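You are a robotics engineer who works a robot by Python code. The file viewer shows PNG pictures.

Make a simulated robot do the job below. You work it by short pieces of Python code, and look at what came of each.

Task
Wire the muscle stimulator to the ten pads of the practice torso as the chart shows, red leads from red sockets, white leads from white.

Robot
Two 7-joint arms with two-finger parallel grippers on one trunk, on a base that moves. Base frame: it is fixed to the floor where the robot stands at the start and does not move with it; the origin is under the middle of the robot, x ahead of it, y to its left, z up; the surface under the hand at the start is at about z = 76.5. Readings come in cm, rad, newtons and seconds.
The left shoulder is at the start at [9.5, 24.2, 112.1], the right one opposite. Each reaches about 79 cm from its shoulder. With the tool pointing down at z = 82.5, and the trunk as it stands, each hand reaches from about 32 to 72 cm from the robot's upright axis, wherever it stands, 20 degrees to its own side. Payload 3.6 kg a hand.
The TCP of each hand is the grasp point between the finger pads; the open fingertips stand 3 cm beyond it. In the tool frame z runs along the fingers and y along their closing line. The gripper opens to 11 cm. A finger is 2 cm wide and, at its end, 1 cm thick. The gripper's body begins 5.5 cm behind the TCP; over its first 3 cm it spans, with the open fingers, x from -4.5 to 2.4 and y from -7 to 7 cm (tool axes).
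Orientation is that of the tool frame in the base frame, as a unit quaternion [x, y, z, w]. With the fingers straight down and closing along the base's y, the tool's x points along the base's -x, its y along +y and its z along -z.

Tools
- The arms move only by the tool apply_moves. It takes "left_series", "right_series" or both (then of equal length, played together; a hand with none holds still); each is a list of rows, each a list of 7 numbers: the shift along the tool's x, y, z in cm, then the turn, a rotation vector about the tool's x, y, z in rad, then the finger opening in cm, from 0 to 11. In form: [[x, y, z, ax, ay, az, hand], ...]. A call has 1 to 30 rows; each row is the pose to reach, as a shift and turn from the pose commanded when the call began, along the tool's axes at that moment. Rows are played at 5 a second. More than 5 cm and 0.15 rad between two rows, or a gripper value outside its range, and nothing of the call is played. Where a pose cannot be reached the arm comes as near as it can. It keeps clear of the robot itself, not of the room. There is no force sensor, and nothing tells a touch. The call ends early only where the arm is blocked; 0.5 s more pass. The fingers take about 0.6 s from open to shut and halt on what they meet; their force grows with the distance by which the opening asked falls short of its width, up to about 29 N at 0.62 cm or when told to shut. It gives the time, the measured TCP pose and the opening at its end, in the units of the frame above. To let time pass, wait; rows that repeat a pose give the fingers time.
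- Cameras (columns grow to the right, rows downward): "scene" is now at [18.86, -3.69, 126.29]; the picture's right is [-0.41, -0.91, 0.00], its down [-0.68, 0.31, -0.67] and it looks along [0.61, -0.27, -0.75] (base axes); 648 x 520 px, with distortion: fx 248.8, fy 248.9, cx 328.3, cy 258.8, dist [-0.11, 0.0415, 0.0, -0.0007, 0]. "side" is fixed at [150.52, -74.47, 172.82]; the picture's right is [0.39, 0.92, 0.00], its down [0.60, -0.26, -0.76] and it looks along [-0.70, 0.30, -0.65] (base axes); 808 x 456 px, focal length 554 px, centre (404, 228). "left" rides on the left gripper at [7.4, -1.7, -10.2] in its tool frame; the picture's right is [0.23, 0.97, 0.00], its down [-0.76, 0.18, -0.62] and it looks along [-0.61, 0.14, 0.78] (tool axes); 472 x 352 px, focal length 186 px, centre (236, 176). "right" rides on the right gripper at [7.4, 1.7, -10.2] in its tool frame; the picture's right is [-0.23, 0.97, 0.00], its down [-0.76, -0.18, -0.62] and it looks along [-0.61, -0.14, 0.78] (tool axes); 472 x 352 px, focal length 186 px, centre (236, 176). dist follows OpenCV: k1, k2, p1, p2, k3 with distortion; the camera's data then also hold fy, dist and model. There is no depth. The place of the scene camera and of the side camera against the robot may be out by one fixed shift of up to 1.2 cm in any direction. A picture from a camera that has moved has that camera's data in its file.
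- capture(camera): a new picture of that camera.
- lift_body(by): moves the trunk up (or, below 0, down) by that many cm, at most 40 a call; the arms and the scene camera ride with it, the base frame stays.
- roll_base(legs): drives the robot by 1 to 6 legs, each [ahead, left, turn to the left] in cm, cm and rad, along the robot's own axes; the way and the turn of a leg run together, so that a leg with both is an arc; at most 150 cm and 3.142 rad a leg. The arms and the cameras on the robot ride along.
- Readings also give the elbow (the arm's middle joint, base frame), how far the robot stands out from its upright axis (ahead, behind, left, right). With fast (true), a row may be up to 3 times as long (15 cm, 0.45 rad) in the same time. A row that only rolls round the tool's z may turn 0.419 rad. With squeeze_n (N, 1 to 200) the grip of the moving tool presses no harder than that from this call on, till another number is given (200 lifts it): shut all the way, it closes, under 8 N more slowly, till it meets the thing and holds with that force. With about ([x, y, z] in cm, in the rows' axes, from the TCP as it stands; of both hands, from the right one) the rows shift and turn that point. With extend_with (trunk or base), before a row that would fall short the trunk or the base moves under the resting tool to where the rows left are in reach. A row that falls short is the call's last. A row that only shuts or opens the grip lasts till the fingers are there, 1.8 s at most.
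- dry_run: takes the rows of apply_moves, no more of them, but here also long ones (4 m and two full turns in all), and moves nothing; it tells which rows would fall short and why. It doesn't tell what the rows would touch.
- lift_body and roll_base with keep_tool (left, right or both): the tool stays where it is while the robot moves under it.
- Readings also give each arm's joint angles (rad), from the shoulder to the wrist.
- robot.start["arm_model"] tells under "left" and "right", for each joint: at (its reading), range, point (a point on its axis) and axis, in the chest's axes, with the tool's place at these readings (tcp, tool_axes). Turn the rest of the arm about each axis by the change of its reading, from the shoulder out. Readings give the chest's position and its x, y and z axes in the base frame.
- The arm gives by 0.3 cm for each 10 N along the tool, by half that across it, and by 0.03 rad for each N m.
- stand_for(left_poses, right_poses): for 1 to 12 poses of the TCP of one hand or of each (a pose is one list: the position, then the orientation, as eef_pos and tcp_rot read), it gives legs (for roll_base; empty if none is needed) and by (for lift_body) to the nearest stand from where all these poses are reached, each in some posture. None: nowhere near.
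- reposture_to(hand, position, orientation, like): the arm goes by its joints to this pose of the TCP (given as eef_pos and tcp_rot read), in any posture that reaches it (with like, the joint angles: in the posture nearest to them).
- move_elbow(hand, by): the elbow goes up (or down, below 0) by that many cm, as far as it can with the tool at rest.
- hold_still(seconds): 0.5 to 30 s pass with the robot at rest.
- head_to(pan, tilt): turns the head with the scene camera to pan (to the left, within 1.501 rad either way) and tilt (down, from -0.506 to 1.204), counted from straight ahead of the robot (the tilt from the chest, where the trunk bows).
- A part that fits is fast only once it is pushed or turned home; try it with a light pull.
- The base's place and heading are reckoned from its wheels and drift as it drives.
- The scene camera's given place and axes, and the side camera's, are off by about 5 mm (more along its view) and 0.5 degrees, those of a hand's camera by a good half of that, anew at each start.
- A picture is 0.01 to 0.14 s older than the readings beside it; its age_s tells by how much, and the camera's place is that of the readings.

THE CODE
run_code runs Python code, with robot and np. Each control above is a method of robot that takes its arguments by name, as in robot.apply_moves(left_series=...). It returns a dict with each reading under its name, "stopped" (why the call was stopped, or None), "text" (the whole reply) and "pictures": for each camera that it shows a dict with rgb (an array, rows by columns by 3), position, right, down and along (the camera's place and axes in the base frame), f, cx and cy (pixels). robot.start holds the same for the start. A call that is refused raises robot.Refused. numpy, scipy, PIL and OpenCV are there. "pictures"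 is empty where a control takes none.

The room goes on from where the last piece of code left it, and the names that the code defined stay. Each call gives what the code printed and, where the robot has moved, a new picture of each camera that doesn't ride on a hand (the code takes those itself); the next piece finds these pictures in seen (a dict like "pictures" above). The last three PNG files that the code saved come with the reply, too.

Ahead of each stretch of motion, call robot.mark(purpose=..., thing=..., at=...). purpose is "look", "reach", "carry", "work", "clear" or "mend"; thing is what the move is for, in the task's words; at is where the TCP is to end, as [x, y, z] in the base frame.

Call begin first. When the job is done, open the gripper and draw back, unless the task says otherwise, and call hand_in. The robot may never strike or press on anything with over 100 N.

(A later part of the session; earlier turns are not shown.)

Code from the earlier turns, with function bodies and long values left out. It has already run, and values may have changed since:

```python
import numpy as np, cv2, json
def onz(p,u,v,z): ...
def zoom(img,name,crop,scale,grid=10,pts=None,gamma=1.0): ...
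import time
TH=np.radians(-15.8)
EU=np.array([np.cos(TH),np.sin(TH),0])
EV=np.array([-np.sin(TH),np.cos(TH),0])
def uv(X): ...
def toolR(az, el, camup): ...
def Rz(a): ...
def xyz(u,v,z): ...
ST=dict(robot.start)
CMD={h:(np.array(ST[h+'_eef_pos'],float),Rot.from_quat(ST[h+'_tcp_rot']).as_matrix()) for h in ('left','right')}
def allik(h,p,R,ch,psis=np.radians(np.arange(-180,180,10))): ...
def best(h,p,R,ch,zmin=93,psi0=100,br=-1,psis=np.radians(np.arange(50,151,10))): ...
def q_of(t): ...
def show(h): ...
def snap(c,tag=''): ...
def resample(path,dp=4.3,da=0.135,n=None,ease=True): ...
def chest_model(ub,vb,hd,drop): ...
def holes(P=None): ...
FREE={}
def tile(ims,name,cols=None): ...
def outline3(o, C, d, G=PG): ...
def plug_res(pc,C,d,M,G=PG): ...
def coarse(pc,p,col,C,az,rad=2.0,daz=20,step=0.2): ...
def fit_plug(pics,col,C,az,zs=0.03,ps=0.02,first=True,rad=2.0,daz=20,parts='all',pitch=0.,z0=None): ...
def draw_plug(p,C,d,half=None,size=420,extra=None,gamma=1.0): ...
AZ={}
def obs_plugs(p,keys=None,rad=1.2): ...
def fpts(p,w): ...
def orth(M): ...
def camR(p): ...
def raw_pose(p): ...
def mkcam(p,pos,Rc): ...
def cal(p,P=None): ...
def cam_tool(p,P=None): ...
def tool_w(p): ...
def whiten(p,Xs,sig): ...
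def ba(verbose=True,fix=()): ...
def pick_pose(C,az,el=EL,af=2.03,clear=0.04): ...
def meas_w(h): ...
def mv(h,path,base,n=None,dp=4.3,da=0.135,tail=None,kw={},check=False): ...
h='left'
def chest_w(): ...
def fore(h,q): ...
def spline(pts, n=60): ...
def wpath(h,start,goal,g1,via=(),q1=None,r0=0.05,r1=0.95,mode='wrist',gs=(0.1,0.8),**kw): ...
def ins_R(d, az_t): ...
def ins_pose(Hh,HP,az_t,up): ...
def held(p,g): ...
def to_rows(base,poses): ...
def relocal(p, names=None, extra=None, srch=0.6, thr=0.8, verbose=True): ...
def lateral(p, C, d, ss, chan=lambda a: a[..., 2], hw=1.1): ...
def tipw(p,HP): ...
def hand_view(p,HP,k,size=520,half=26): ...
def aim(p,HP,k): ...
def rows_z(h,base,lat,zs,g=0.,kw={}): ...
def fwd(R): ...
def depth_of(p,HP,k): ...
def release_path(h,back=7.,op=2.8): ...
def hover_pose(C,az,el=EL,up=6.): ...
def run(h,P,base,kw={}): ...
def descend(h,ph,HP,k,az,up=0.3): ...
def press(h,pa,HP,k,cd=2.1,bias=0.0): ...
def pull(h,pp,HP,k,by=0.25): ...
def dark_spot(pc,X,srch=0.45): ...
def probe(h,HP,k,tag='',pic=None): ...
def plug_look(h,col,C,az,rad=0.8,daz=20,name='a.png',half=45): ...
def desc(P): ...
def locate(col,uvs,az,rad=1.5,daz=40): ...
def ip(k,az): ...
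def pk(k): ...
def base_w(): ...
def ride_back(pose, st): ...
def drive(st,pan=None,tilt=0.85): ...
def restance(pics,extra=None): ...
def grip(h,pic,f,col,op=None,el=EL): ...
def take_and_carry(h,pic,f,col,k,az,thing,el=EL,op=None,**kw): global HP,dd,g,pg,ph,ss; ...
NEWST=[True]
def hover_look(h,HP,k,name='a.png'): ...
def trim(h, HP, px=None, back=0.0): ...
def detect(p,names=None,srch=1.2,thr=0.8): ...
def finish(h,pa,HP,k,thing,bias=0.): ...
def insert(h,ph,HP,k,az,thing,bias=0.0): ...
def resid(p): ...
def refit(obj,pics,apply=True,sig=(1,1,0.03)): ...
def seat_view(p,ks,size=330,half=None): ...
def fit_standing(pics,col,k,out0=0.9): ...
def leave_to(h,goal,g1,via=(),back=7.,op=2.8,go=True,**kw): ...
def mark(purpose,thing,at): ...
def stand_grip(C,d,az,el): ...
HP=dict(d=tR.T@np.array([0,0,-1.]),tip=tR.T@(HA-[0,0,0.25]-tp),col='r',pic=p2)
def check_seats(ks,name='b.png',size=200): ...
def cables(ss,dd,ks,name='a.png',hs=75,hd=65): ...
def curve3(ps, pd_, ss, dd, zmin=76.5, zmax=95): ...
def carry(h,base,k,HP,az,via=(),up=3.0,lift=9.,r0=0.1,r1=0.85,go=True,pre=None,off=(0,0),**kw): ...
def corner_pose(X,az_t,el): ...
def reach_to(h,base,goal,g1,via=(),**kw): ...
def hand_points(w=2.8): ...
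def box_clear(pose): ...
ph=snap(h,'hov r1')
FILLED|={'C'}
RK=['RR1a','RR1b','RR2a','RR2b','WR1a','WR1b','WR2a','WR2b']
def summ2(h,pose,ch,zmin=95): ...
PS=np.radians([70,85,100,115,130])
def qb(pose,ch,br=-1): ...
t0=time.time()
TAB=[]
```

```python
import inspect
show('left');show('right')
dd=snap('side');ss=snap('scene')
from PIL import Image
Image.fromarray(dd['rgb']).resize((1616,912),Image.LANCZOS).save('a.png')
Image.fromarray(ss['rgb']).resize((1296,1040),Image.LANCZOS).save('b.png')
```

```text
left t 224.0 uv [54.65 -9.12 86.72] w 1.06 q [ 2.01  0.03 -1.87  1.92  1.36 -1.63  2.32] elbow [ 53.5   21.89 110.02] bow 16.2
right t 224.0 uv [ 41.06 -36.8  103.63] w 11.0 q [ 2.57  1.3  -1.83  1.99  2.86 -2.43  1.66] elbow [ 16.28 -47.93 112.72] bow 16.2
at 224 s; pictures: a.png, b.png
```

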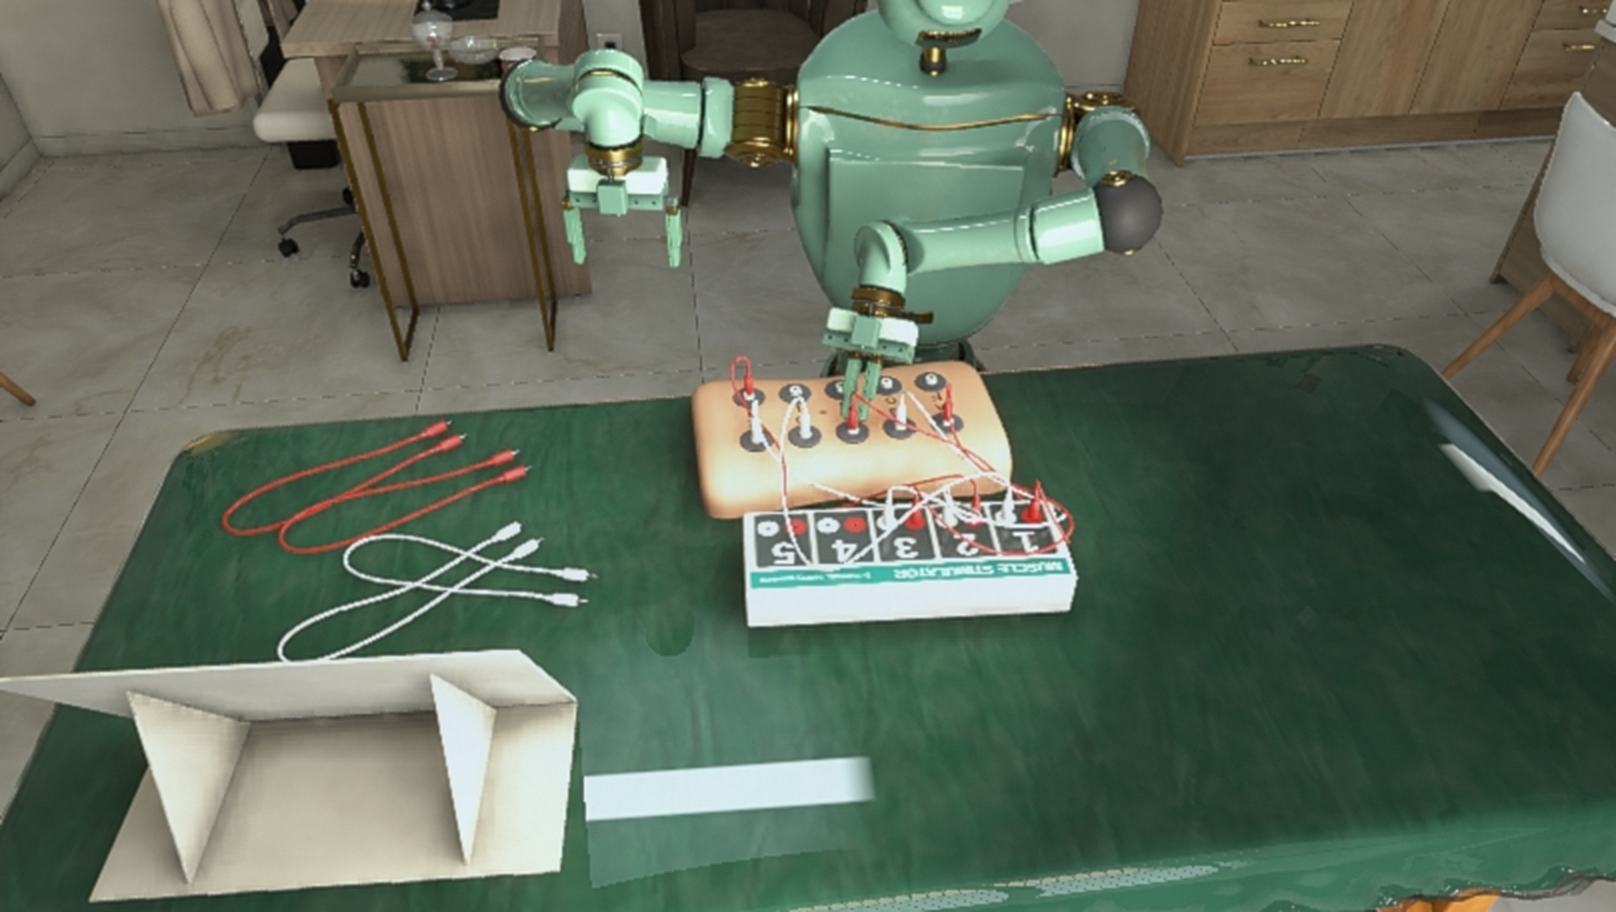

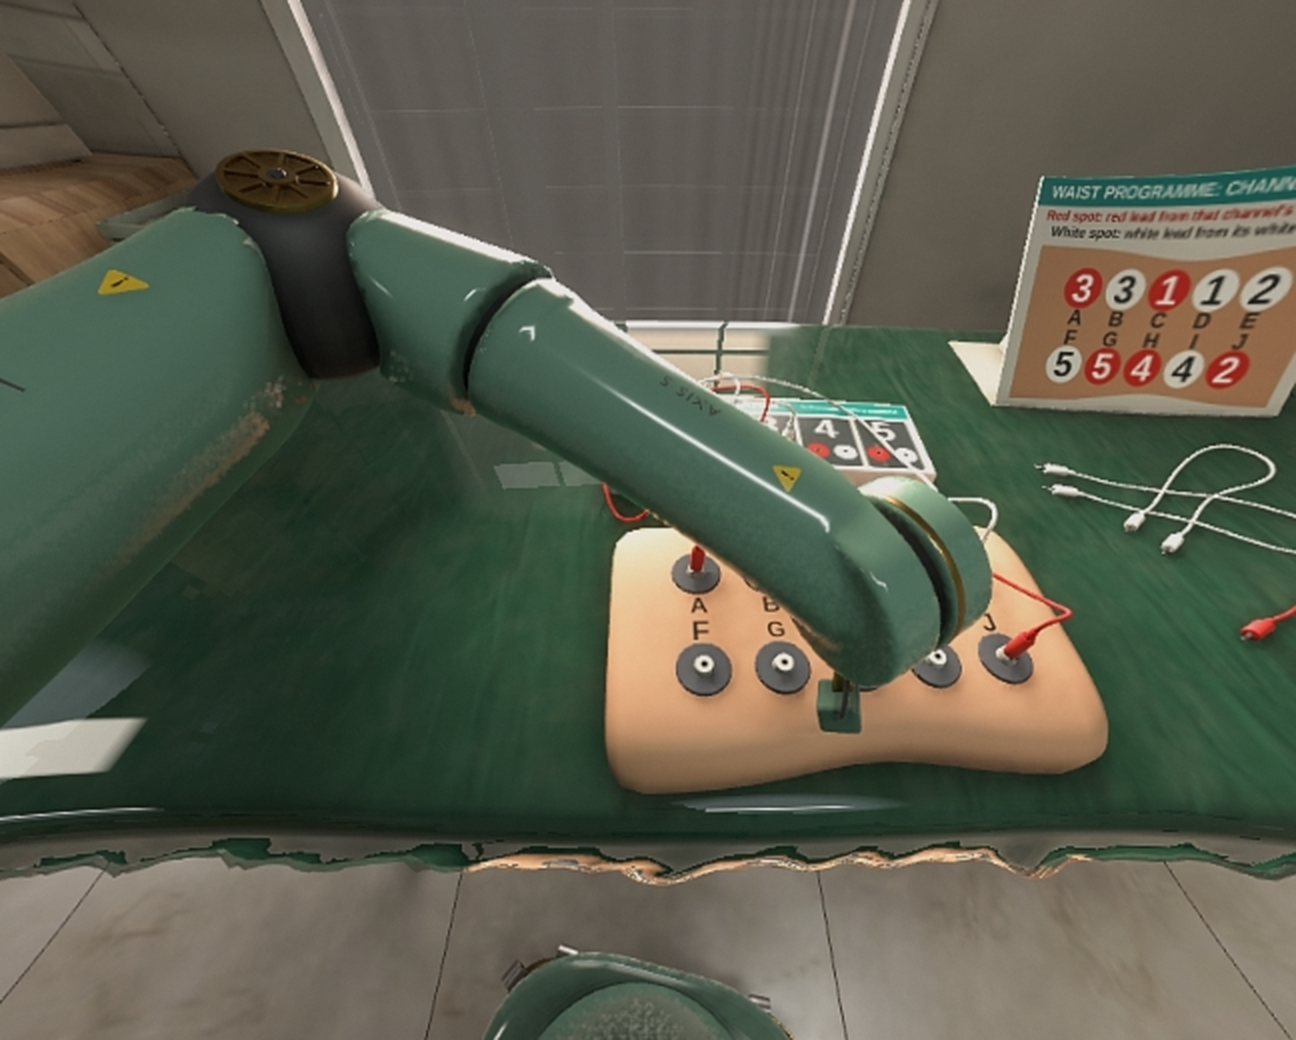

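```python
c=cal(dd)
for px in [(202,179),(275,174),(295,146),(180,140)]:
    print(px,uv(onz(c,*px,0.)))
print({k:v for k,v in ST.items() if 'stand' in k or 'out' in k})
b0,a0=base_w();ch=chest_w()
for xy in [(36,36),(40,34),(32,38)]:
    for az,el in [(-25,48),(-10,55),(0,60),(-10,65),(10,60)]:
        p=b0+Rz(a0)@np.array([*xy,103.]);R=toolR(az-15.8,el,False)
        t=best('left',p,R,ch)
        print(xy,uv(p),az,el,None if t is None else (t[0],round(t[1],2),t[2],uv(t[3]).round(0)))
tile([zoom(dd['rgb'],None,(100,200,310,340),4.5,20)],'a.png')
```

```text
(202, 179) [ -89.68 -105.81    0.  ]
(275, 174) [-89.54 -67.22   0.  ]
(295, 146) [-117.02  -57.02    0.  ]
(180, 140) [-132.24 -124.56    0.  ]
{'stands out': [53.3, 31.1, 30.2, 60.4], "left joints allow a turn about the tool's z of": [5.585, -0.698]}
(36, 36) [ 49.69  36.87 103.  ] -25 48 None
(36, 36) [ 49.69  36.87 103.  ] -10 55 None
(36, 36) [ 49.69  36.87 103.  ] 0 60 None
(36, 36) [ 49.69  36.87 103.  ] -10 65 (100, np.float64(0.01), array([ 1.05,  2.1 , -0.31,  2.5 ,  2.35, -1.46,  1.14]), array([ 21.,  58., 119.]))
(36, 36) [ 49.69  36.87 103.  ] 10 60 None
(40, 34) [ 53.2  34.1 103. ] -25 48 None
(40, 34) [ 53.2  34.1 103. ] -10 55 None
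(40, 34) [ 53.2  34.1 103. ] 0 60 (100, np.float64(0.01), array([ 0.65,  1.96,  0.1 ,  2.5 ,  2.17, -1.57,  1.6 ]), array([ 28.,  58., 118.]))
(40, 34) [ 53.2  34.1 103. ] -10 65 (100, np.float64(0.09), array([ 0.67,  1.97,  0.05,  2.43,  2.28, -1.52,  1.31]), array([ 28.,  58., 118.]))
(40, 34) [ 53.2  34.1 103. ] 10 60 (100, np.float64(0.01), array([ 0.46,  1.94,  0.31,  2.51,  2.2 , -1.73,  1.9 ]), array([ 30.,  58., 118.]))
(32, 38) [ 46.17  39.64 103.  ] -25 48 None
(32, 38) [ 46.17  39.64 103.  ] -10 55 None
(32, 38) [ 46.17  39.64 103.  ] 0 60 None
(32, 38) [ 46.17  39.64 103.  ] -10 65 None
(32, 38) [ 46.17  39.64 103.  ] 10 60 None
at 224 s; pictures: a.png
```

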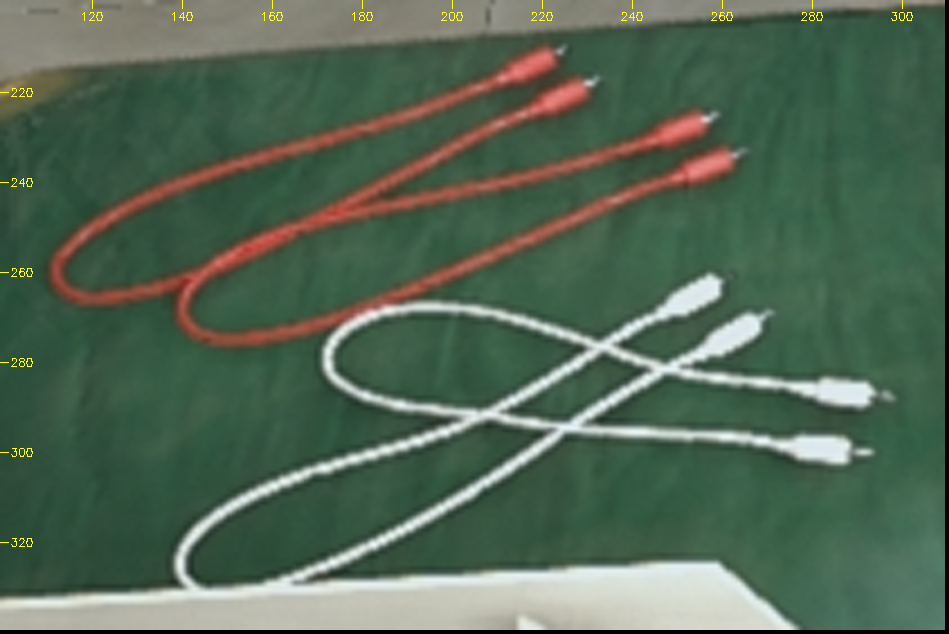

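```python
for xy in [(44,40),(48,42),(44,48),(40,50)]:
    for az,el in [(-10,55),(10,55),(25,55),(10,70)]:
        p=b0+Rz(a0)@np.array([*xy,101.]);R=toolR(az-15.8,el,False)
        t=best('left',p,R,ch)
        print(xy,uv(p),az,el,None if t is None else (t[0],round(t[1],2),t[2],uv(t[3]).round(0)))
```

```text
(44, 40) [ 58.33  39.16 101.  ] -10 55 (100, np.float64(0.16), array([ 0.92,  1.97, -0.41,  2.35,  1.94, -1.23,  1.05]), array([ 25.,  59., 116.]))
(44, 40) [ 58.33  39.16 101.  ] 10 55 (100, np.float64(0.11), array([ 0.67,  1.92, -0.11,  2.4 ,  1.88, -1.52,  1.65]), array([ 28.,  59., 117.]))
(44, 40) [ 58.33  39.16 101.  ] 25 55 (100, np.float64(0.12), array([ 0.35,  1.89,  0.23,  2.4 ,  1.95, -1.79,  2.08]), array([ 32.,  58., 117.]))
(44, 40) [ 58.33  39.16 101.  ] 10 70 (100, np.float64(0.3), array([ 0.4 ,  1.92,  0.16,  2.21,  2.22, -1.68,  1.56]), array([ 31.,  58., 117.]))
(48, 42) [ 62.65  40.31 101.  ] -10 55 (100, np.float64(0.32), array([ 0.69,  1.91, -0.22,  2.19,  1.93, -1.22,  0.98]), array([ 28.,  59., 116.]))
(48, 42) [ 62.65  40.31 101.  ] 10 55 (100, np.float64(0.27), array([ 0.43,  1.89,  0.08,  2.24,  1.84, -1.48,  1.56]), array([ 31.,  58., 116.]))
(48, 42) [ 62.65  40.31 101.  ] 25 55 (100, np.float64(0.28), array([ 0.12,  1.89,  0.39,  2.24,  1.88, -1.74,  1.97]), array([ 34.,  58., 116.]))
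(48, 42) [ 62.65  40.31 101.  ] 10 70 (100, np.float64(0.47), array([ 0.14,  1.92,  0.37,  2.05,  2.19, -1.67,  1.47]), array([ 34.,  57., 117.]))
(44, 48) [ 59.95  47.   101.  ] -10 55 (100, np.float64(0.36), array([ 1.09,  2.03, -0.68,  2.16,  2.04, -1.14,  0.67]), array([ 22.,  59., 116.]))
(44, 48) [ 59.95  47.   101.  ] 10 55 (100, np.float64(0.28), array([ 1.  ,  1.99, -0.54,  2.23,  1.86, -1.33,  1.27]), array([ 24.,  59., 116.]))
(44, 48) [ 59.95  47.   101.  ] 25 55 (100, np.float64(0.26), array([ 0.83,  1.94, -0.35,  2.25,  1.85, -1.56,  1.7 ]), array([ 27.,  59., 116.]))
(44, 48) [ 59.95  47.   101.  ] 10 70 (100, np.float64(0.47), array([ 0.7 ,  1.95, -0.24,  2.05,  2.21, -1.6 ,  1.23]), array([ 28.,  59., 117.]))
(40, 50) [ 56.44  49.77 101.  ] -10 55 (100, np.float64(0.33), array([ 1.26,  2.16, -0.86,  2.19,  2.12, -1.11,  0.51]), array([ 18.,  59., 116.]))
(40, 50) [ 56.44  49.77 101.  ] 10 55 (100, np.float64(0.23), array([ 1.22,  2.12, -0.77,  2.28,  1.9 , -1.26,  1.13]), array([ 19.,  59., 116.]))
(40, 50) [ 56.44  49.77 101.  ] 25 55 (100, np.float64(0.2), array([ 1.13,  2.06, -0.65,  2.31,  1.85, -1.48,  1.57]), array([ 21.,  59., 116.]))
(40, 50) [ 56.44  49.77 101.  ] 10 70 (100, np.float64(0.41), array([ 1.  ,  2.04, -0.54,  2.1 ,  2.23, -1.56,  1.12]), array([ 23.,  59., 117.]))
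at 224 s; pictures: none, as the robot has not moved
```

```python
p=b0+Rz(a0)@np.array([46,37,102.]);R=toolR(10-15.8,62,False)
mark('clear','left hand away from the torso',p)
r=leave_to('left',(p,R),2.8,via=[xyz(50,2,99.5),xyz(53,18,102)],op=2.8,back=8)
show('left')
if r: check_seats(['A','B','C','D','E','J'],'a.png');check_seats(['r1','w1','r2','w2','r3','w3'],'b.png')
```

```text
goal psi 100 margin 0.23 [ 0.17  1.92  0.44  2.28  2.08 -1.67  1.73] elbow [ 33.  57. 117.]
left t 228.0 uv [ 59.22  35.88 101.72] w 2.84 q [ 2.56  1.41 -1.84  2.29  2.16 -2.04  1.9 ] elbow [ 35.88  58.2  110.65] bow 16.2
torso (array([-0.05, -0.04]), np.float64(-0.3), 4, 0.29) stim (array([-0.02, -0.02]), np.float64(0.09), 4, 0.22)
torso (array([-0.05, -0.04]), np.float64(-0.3), 4, 0.31) stim (array([-0.02, -0.02]), np.float64(0.09), 4, 0.22)
at 228 s; pictures: scene, side, a.png, b.png
```

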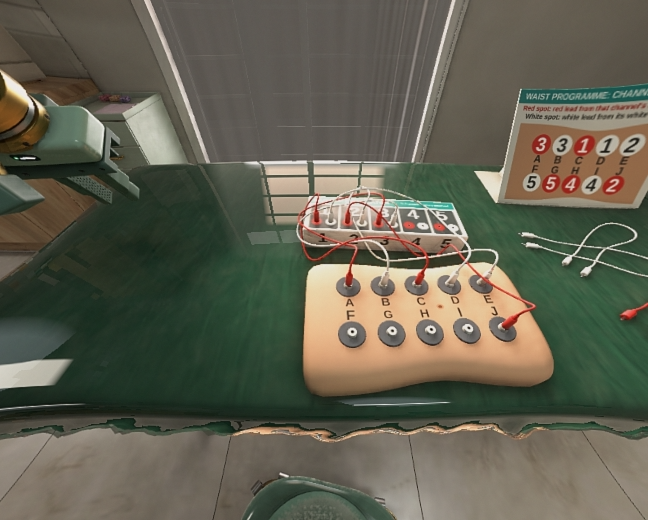

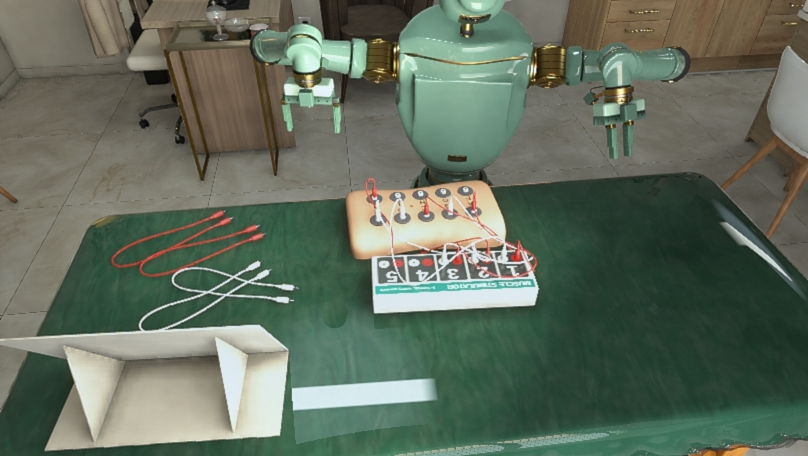

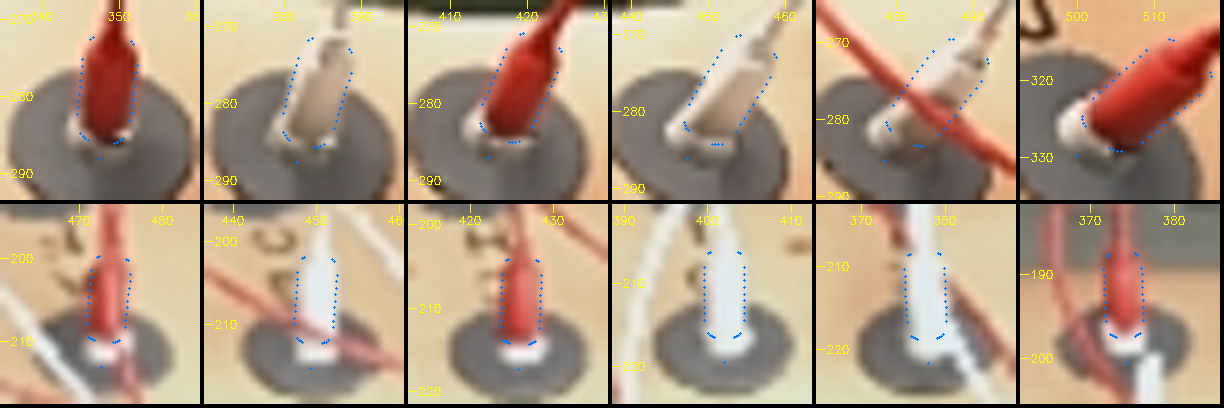

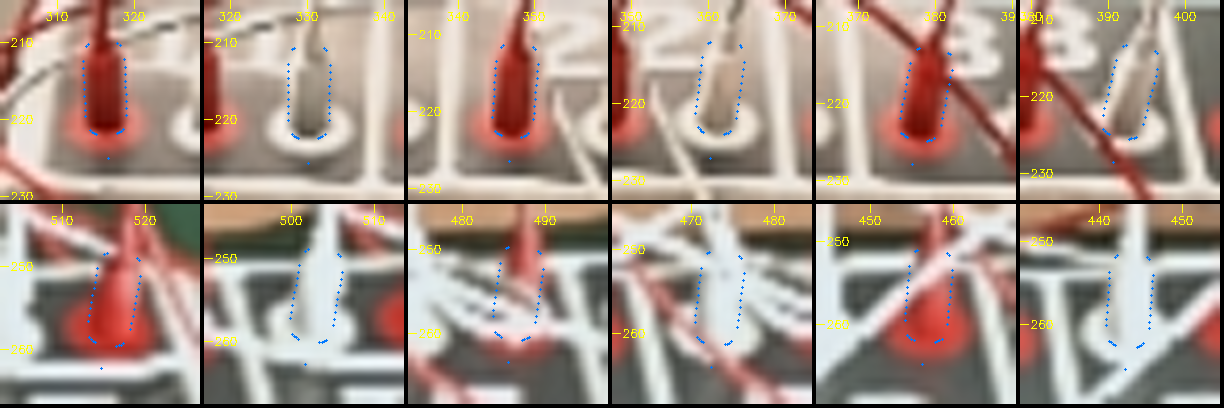

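```python
ss4=snap('scene');relocal(ss4,verbose=False);dd=snap('side')
cables(ss4,dd,['r4','w4','r5','w5'],'a.png',hs=65,hd=60)
tile([zoom(ss4['rgb'],None,(280,170,560,370),5,20)],'b.png')
for k,v in holes().items(): print(k,uv(v))
```

```text
A [56.59  2.27 83.32]
B [56.69 -3.93 83.32]
C [ 56.79 -10.13  83.32]
D [ 56.89 -16.33  83.32]
E [ 56.99 -22.53  83.32]
F [47.59  2.12 83.32]
G [47.69 -4.08 83.32]
H [ 47.79 -10.28  83.32]
I [ 47.89 -16.48  83.32]
J [ 47.99 -22.68  83.32]
r1 [74.93  8.39 82.3 ]
w1 [74.73  5.26 82.3 ]
r2 [74.48  1.41 82.3 ]
w2 [74.28 -1.72 82.3 ]
r3 [74.04 -5.57 82.3 ]
w3 [73.84 -8.7  82.3 ]
r4 [ 73.6  -12.55  82.3 ]
w4 [ 73.4  -15.68  82.3 ]
r5 [ 73.15 -19.52  82.3 ]
w5 [ 72.95 -22.66  82.3 ]
at 228 s; pictures: a.png, b.png
```

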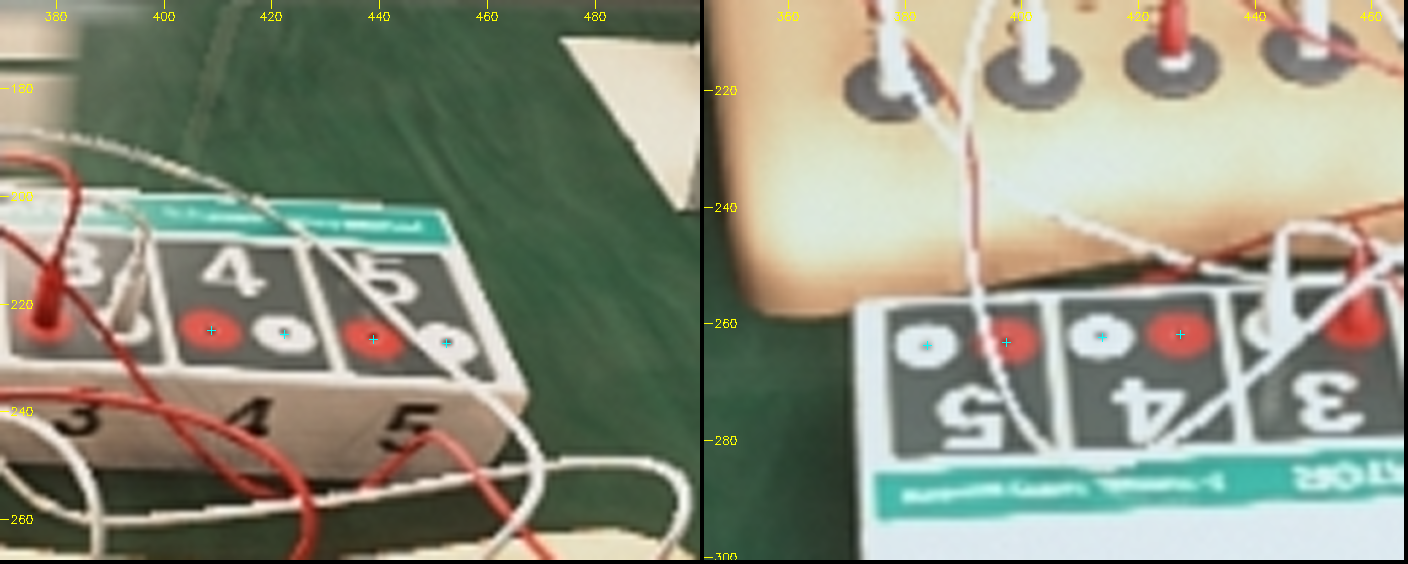

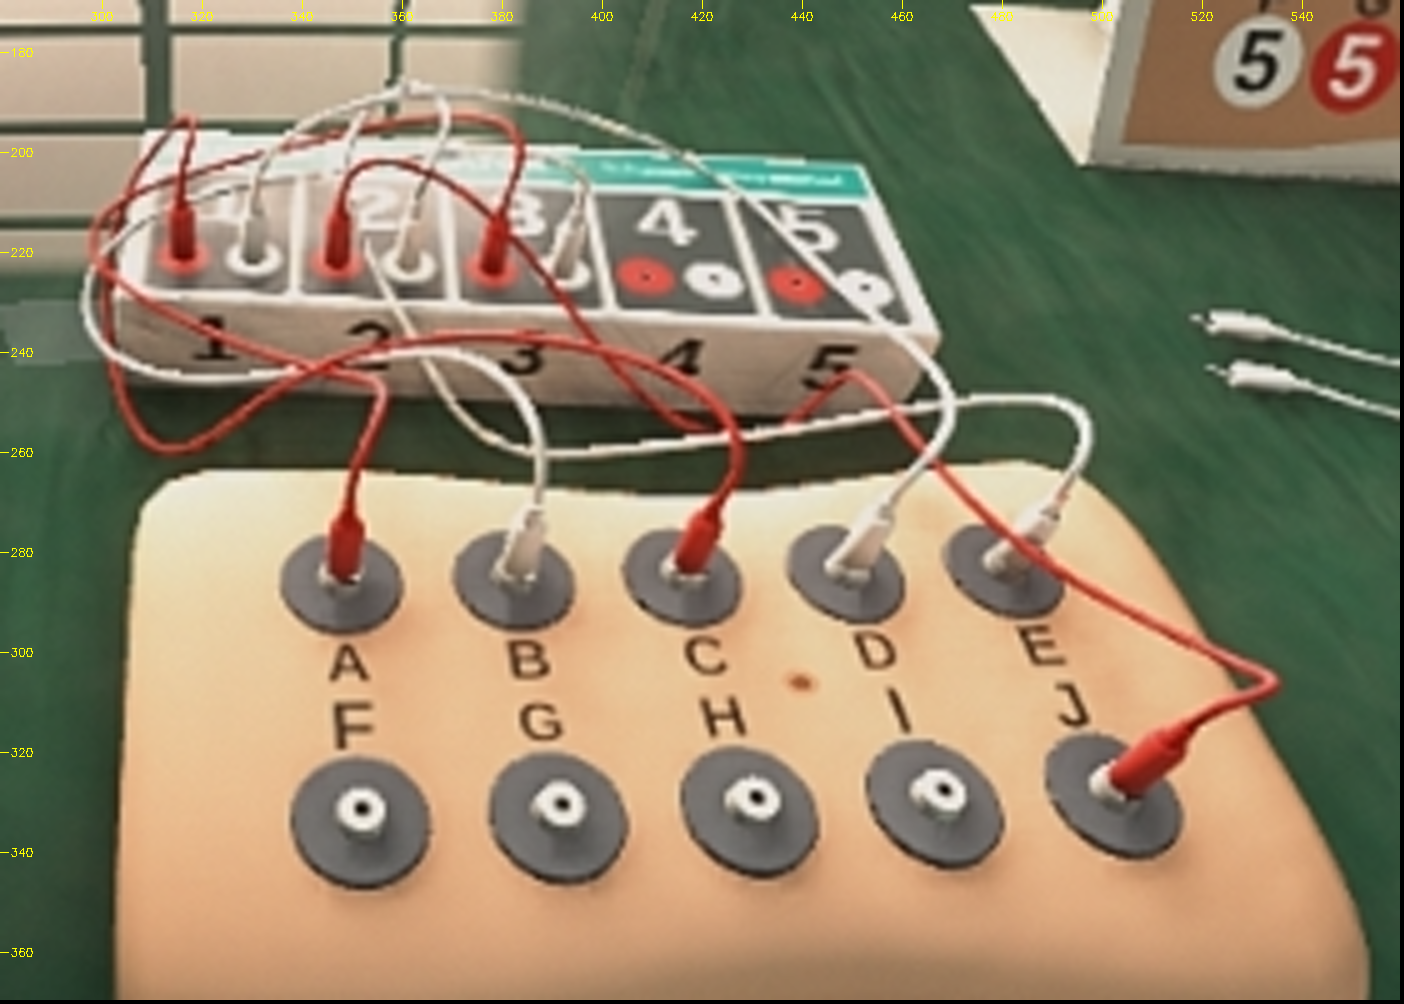

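```python
ps=[(380,189),(400,194),(418,201),(430,209),(438,216),(446,224),(454,231),(462,238),(468,245),(470,252),(466,262),(459,269)]
pd_=[(455,257),(445,265),(435,274),(425,281),(415,285),(409,285),(404,281),(399,274),(395,266),(392.5,256),(392,245),(391,234),(390,224),(391,214),(393,206),(396,200),(400,198)]
curve3(ps,pd_,ss4,dd)
print('J strand');curve3([(438,253),(444,248),(450,244),(458,252),(466,262),(478,274),(490,284),(510,294),(525,301),(535,306),(525,311)],[(425,252),(392,245),(392,234),(389,222),(381,212),(373,203),(368,194),(367,186),(369,179),(372,179),(374,184)],ss4,dd)
print('E strand');curve3([(390,260),(410,258),(430,256),(450,253),(470,250),(485,249),(495,252),(497,260)],[(445,253),(435,251),(425,247),(415,244),(405,240),(395,235),(388,229),(382,220),(379,210),(377,200)],ss4,dd)
```

```text
(380, 189) []
(400, 194) [[80.4, -11.1, 85.9]]
(418, 201) [[81.5, -16.6, 83.2]]
(430, 209) [[79.1, -19.0, 82.7]]
(438, 216) [[76.0, -20.0, 83.0]]
(446, 224) [[72.5, -20.5, 83.6]]
(454, 231) [[68.2, -20.3, 85.4]]
(462, 238) [[64.9, -20.2, 86.5]]
(468, 245) [[61.6, -19.6, 87.9], [59.2, -17.5, 90.4]]
(470, 252) [[59.6, -19.0, 88.3], [58.6, -18.2, 89.3]]
(466, 262) [[59.7, -19.5, 85.5], [56.9, -17.0, 88.8]]
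(459, 269) [[60.6, -19.7, 82.4]]
J strand
(438, 253) [[66.2, -17.8, 80.9]]
(444, 248) [[66.8, -18.8, 81.8]]
(450, 244) [[67.1, -20.0, 82.7]]
(458, 252) [[63.5, -19.9, 84.1]]
(466, 262) [[60.5, -20.1, 84.6]]
(478, 274) [[57.5, -21.3, 84.7]]
(490, 284) [[55.1, -22.4, 84.9]]
(510, 294) [[52.2, -24.0, 86.2]]
(525, 301) [[49.9, -24.5, 87.7], [49.0, -23.0, 89.2]]
(535, 306) [[48.1, -23.9, 89.2]]
(525, 311) [[48.7, -24.5, 86.7], [47.8, -22.9, 88.4]]
E strand
(390, 260) [[66.5, -7.8, 78.3]]
(410, 258) [[65.8, -11.7, 79.8]]
(430, 256) [[65.0, -15.5, 81.3]]
(450, 253) [[64.2, -18.8, 83.1]]
(470, 250) [[62.6, -21.3, 85.7]]
(485, 249) [[60.5, -22.3, 88.1]]
(495, 252) [[58.6, -22.6, 89.4]]
(497, 260) [[57.1, -22.6, 89.0]]
at 228 s; pictures: none, as the robot has not moved
```

```python
h='right'
st=(7,-42,30)
pr,Rr=meas_w('right');b0,a0=base_w();Q=Rz(TH+np.radians(st[2])-a0);pend=xyz(st[0],st[1],0)+Q@(pr-b0);print(uv(pend))
mark('reach','red lead for channel 4',pend)
drive(st,pan=-0.25,tilt=0.85);NEWST[0]=True
b0,a0=base_w();print('base',uv(b0),np.degrees(a0-TH));show('right');show('left')
ss=snap('scene');dd=snap('side')
Image.fromarray(ss['rgb']).resize((1296,1040),Image.LANCZOS).save('a.png')
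```

```text
[ 63.07 -53.29 103.7 ]
stance 5 [0.601, -0.824, -0.001] n [7] rms 0.46 base [  7.62 -43.24] 30.3
base [  7.62 -43.24   0.  ] 30.324923952400862
right t 233.0 uv [ 62.8  -53.17 103.73] w 11.0 q [ 2.57  1.3  -1.83  1.99  2.86 -2.43  1.66] elbow [ 51.59 -78.29 112.81] bow 16.2
left t 233.0 uv [ 27.14  12.79 101.65] w 2.84 q [ 2.56  1.41 -1.84  2.29  2.16 -2.04  1.9 ] elbow [ -5.08  13.49 110.45] bow 16.2
at 233 s; pictures: scene, side, a.png
```

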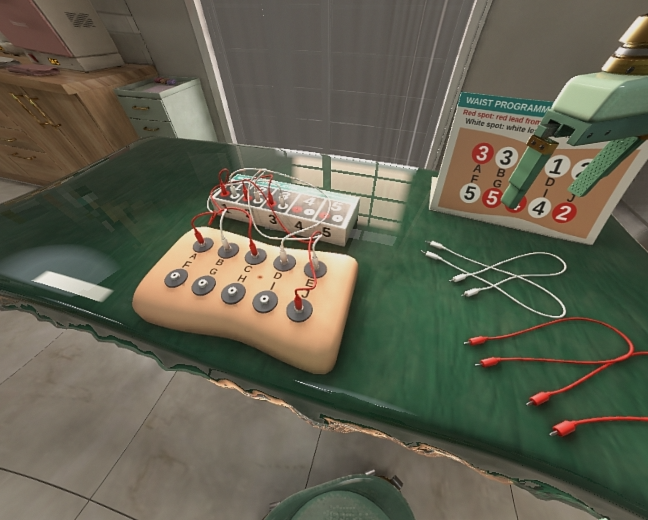

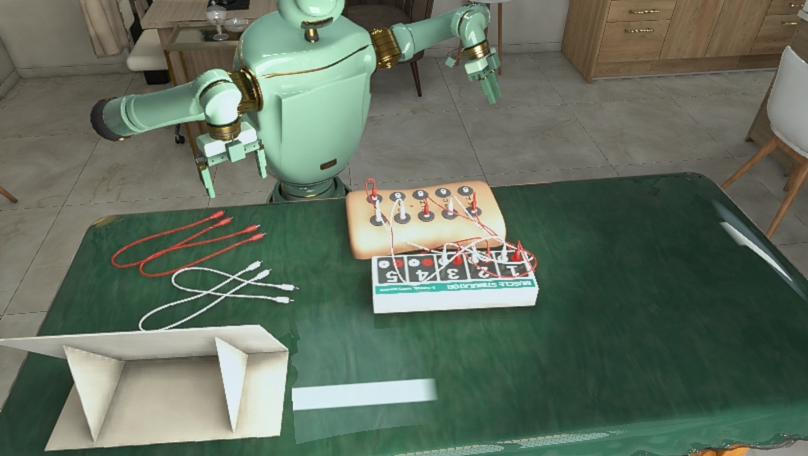

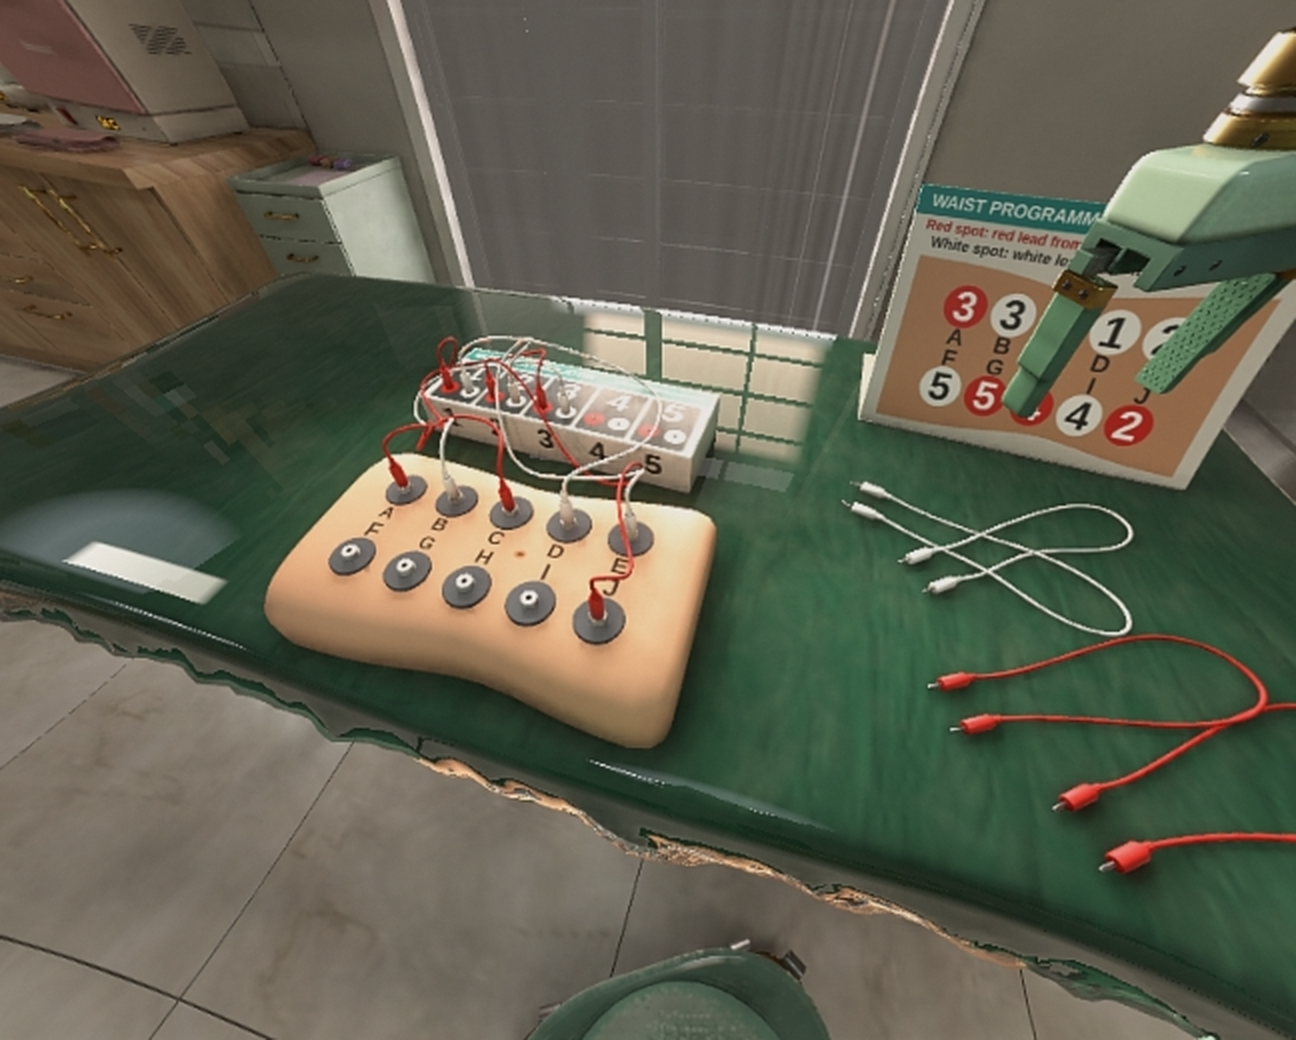

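```python
ch=chest_w();PS=np.radians(np.arange(30,171,10))
for uvp in [(50,-54),(52,-50),(47,-60),(66,-52),(72,-46)]:
    out=[]
    for az in range(60,330,20):
        p,R=pick_pose(xyz(*uvp,77.1),az-15.8)
        o=[q_of(best(h,p,R,ch,psis=PS,br=b)) for b in(-1,1)]
        out.append('%d:%.2f/%.2f'%(az,*o))
    print(uvp,' '.join(out))
tile([zoom(ss['rgb'],None,(410,225,648,450),5,20)],'a.png')
```

```text
(50, -54) 60:-1.00/-1.00 80:0.04/0.04 100:0.19/0.19 120:0.31/0.33 140:0.29/0.45 160:0.17/0.53 180:0.12/0.30 200:0.12/0.09 220:0.15/0.06 240:0.21/0.12 260:0.30/0.28 280:0.21/0.21 300:0.05/0.05 320:-1.00/-1.00
(52, -50) 60:-1.00/-1.00 80:0.03/0.03 100:0.20/0.20 120:0.36/0.36 140:0.30/0.50 160:0.17/0.60 180:0.08/0.33 200:0.05/0.08 220:0.08/0.07 240:0.18/0.17 260:0.27/0.25 280:0.34/0.36 300:0.20/0.19 320:0.03/0.03
(47, -60) 60:-1.00/-1.00 80:0.10/0.10 100:0.22/0.22 120:0.33/0.33 140:0.24/0.41 160:0.18/0.40 180:0.18/0.22 200:0.20/0.07 220:0.31/0.15 240:0.26/0.11 260:0.14/0.14 280:0.00/0.00 300:-1.00/-1.00 320:-1.00/-1.00
(66, -52) 60:0.28/0.30 80:0.51/0.51 100:0.48/0.60 120:0.25/0.60 140:0.21/0.46 160:0.11/0.05 180:0.01/0.20 200:-1.00/0.37 220:-1.00/0.38 240:0.12/0.36 260:0.32/0.32 280:0.36/0.29 300:0.42/0.19 320:0.29/0.02
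(72, -46) 60:0.49/0.49 80:0.60/0.60 100:0.47/0.60 120:0.31/0.60 140:0.15/0.34 160:0.08/0.08 180:-1.00/-1.00 200:-1.00/-1.00 220:-1.00/-1.00 240:-1.00/0.24 260:0.28/0.41 280:0.38/0.37 300:0.51/0.25 320:0.46/0.13
at 233 s; pictures: a.png
```

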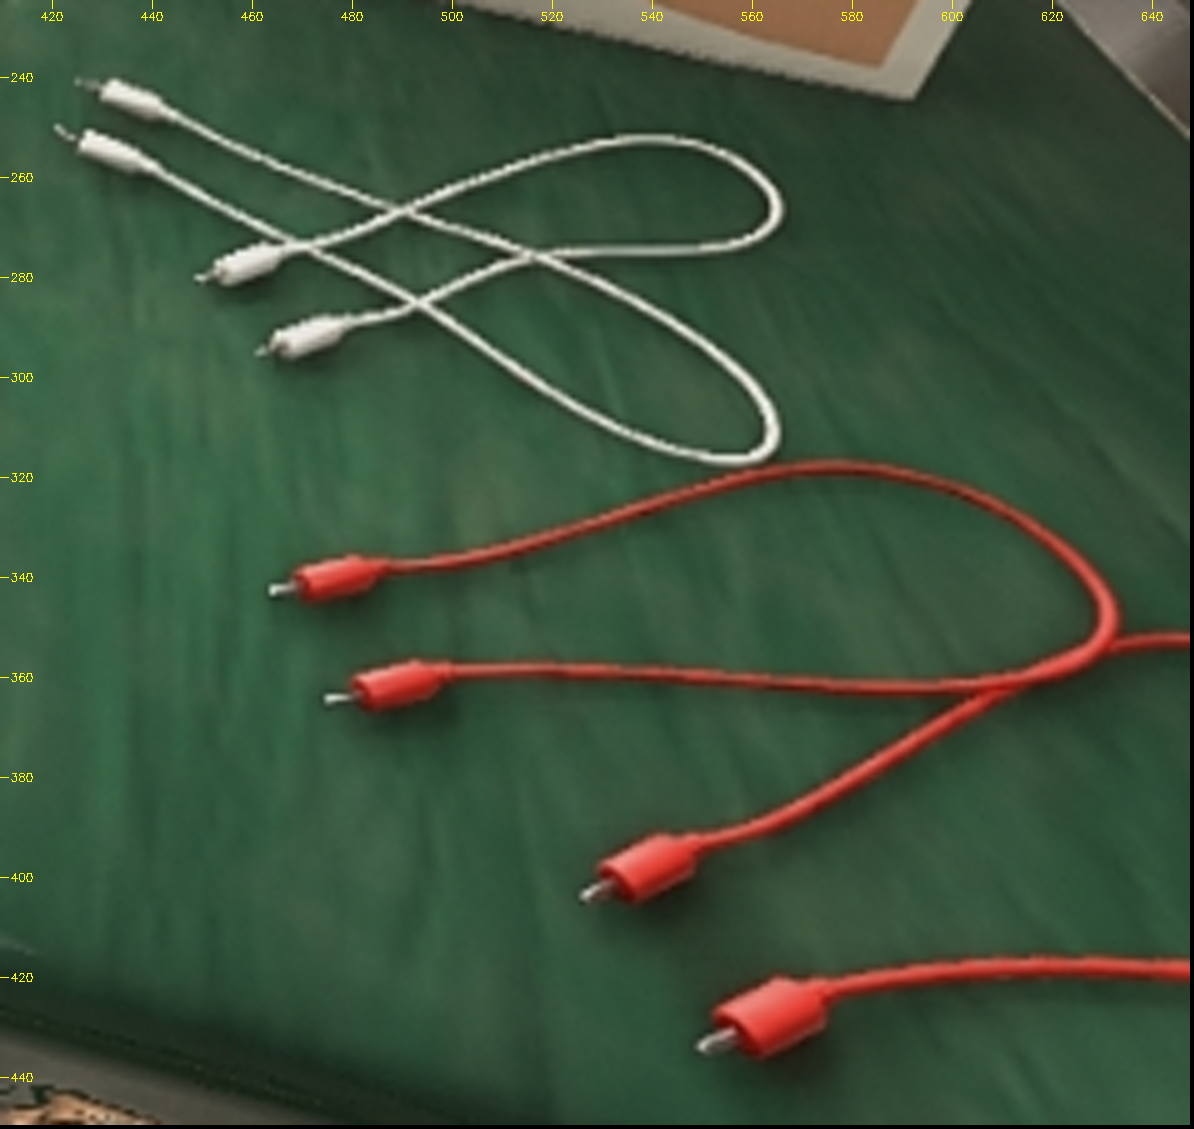

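```python
fb=locate('r',(256,236),120-15.8)
ss=snap('scene');f2=fit_plug([ss],'r',fb['C'],fb['az'],rad=1.5,daz=20,zs=0.001,ps=0.001);print('scene',uv(f2['C']),f2['az'],f2['rms'])
goal=hover_pose(fb['C'],fb['az'],up=5)
for t in allik(h,*goal,ch,np.radians(np.arange(70,131,20))):
    if t[3][2]>90: print(t[0],round(t[1],2),t[2],uv(t[3]).round(0))
HW=holes()
for az in(30,45,60,75):
    t=best(h,*ip('r4',az),ch);print('r4',az,t[0],round(t[1],2),t[2],uv(t[3]).round(0))
base=CMD[h]
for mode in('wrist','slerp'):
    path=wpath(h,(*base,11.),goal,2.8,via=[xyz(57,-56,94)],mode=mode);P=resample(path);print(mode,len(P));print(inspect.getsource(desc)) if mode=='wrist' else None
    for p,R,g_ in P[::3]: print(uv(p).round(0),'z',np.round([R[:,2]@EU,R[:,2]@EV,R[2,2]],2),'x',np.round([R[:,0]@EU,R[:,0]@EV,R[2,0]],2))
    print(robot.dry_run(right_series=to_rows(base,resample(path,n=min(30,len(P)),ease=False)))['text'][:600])
```

```text
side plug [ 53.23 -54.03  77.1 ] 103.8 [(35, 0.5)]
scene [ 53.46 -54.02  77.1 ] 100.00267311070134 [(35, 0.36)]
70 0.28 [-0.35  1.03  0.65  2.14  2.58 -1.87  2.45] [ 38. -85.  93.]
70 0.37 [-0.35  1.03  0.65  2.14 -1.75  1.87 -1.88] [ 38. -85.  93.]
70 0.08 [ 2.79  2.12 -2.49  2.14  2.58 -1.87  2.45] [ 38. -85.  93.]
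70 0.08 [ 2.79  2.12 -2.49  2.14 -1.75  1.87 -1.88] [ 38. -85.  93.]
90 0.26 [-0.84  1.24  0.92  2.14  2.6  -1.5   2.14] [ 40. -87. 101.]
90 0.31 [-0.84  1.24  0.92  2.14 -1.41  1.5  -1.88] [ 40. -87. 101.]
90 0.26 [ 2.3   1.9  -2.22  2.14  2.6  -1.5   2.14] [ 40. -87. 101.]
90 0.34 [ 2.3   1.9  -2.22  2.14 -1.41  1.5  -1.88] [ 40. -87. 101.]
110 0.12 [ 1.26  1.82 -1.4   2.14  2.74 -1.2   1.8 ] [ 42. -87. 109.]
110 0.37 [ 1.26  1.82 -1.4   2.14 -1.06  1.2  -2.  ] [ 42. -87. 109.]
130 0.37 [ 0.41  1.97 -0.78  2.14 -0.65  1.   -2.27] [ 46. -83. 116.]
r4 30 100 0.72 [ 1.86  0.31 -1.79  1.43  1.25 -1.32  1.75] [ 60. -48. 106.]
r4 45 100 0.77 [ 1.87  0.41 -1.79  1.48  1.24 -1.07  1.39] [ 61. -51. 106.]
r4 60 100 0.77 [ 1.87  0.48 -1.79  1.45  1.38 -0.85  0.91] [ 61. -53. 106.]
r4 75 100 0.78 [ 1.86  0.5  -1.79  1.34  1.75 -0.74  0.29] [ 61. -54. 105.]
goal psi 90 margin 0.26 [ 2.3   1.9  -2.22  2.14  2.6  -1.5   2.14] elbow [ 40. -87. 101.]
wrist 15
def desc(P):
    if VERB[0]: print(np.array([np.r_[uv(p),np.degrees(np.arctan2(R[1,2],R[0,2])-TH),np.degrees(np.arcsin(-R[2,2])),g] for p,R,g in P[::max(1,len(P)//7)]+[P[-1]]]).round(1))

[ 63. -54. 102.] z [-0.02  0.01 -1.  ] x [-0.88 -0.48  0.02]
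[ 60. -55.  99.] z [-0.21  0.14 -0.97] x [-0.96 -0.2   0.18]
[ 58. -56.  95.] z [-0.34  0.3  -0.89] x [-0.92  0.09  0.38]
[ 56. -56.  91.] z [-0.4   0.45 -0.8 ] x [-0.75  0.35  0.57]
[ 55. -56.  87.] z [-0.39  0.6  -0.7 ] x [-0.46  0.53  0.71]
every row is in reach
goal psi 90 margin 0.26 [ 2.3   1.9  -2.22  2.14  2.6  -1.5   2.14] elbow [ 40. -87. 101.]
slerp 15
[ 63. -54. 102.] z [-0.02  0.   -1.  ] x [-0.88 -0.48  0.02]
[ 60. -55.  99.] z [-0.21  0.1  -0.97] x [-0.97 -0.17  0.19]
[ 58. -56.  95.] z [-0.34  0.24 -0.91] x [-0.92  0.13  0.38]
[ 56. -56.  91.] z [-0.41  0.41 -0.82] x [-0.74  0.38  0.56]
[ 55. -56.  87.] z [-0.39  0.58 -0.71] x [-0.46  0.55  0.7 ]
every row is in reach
at 233 s; pictures: scene, side
```

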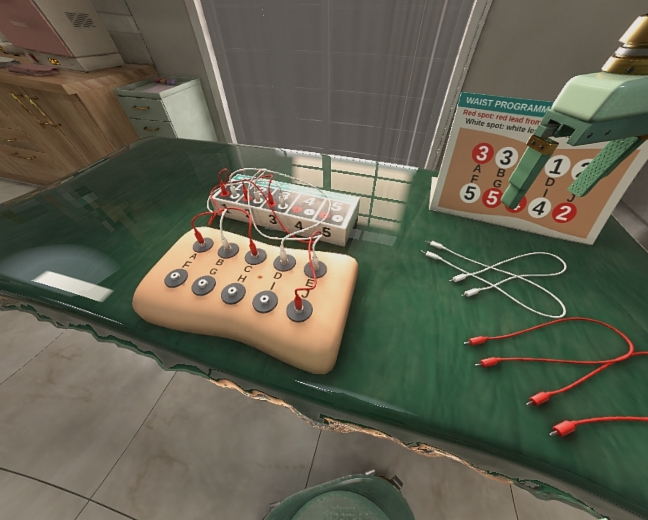

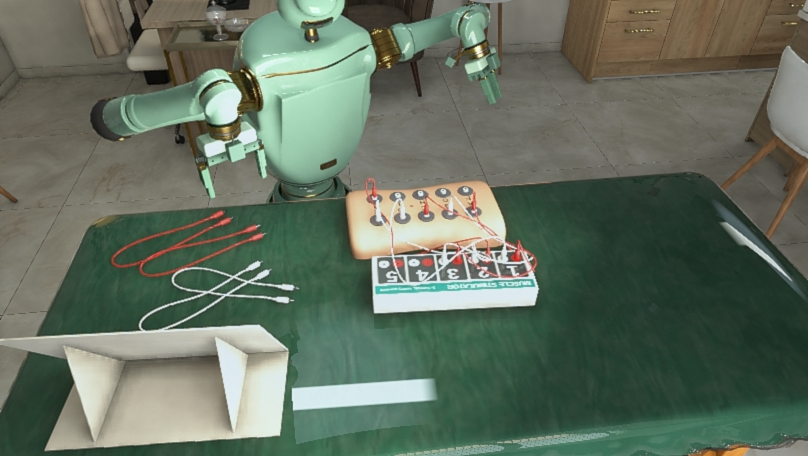

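```python
C=(fb['C']+f2['C'])/2;az=102.
mark('reach','red lead for channel 4',pick_pose(C,az)[0])
r=reach_to(h,CMD[h],hover_pose(C,az,up=5),2.8,via=[xyz(57.5,-56,94)],mode='slerp')
p1,f=plug_look(h,'r',C,az,0.8)
```

```text
goal psi 90 margin 0.28 [ 2.28  1.91 -2.21  2.15  2.59 -1.48  2.15] elbow [ 39. -87. 101.]
right t 236.5 uv [ 53.5  -55.2   84.33] w 2.8 q [ 2.35  1.94 -2.24  2.16  2.58 -1.51  2.19] elbow [ 38.37 -86.75  99.94] bow 16.3
plug [ 53.58 -54.24  77.1 ] 101.2 [(35, 0.23)]
at 236 s; pictures: scene, side, a.png
```

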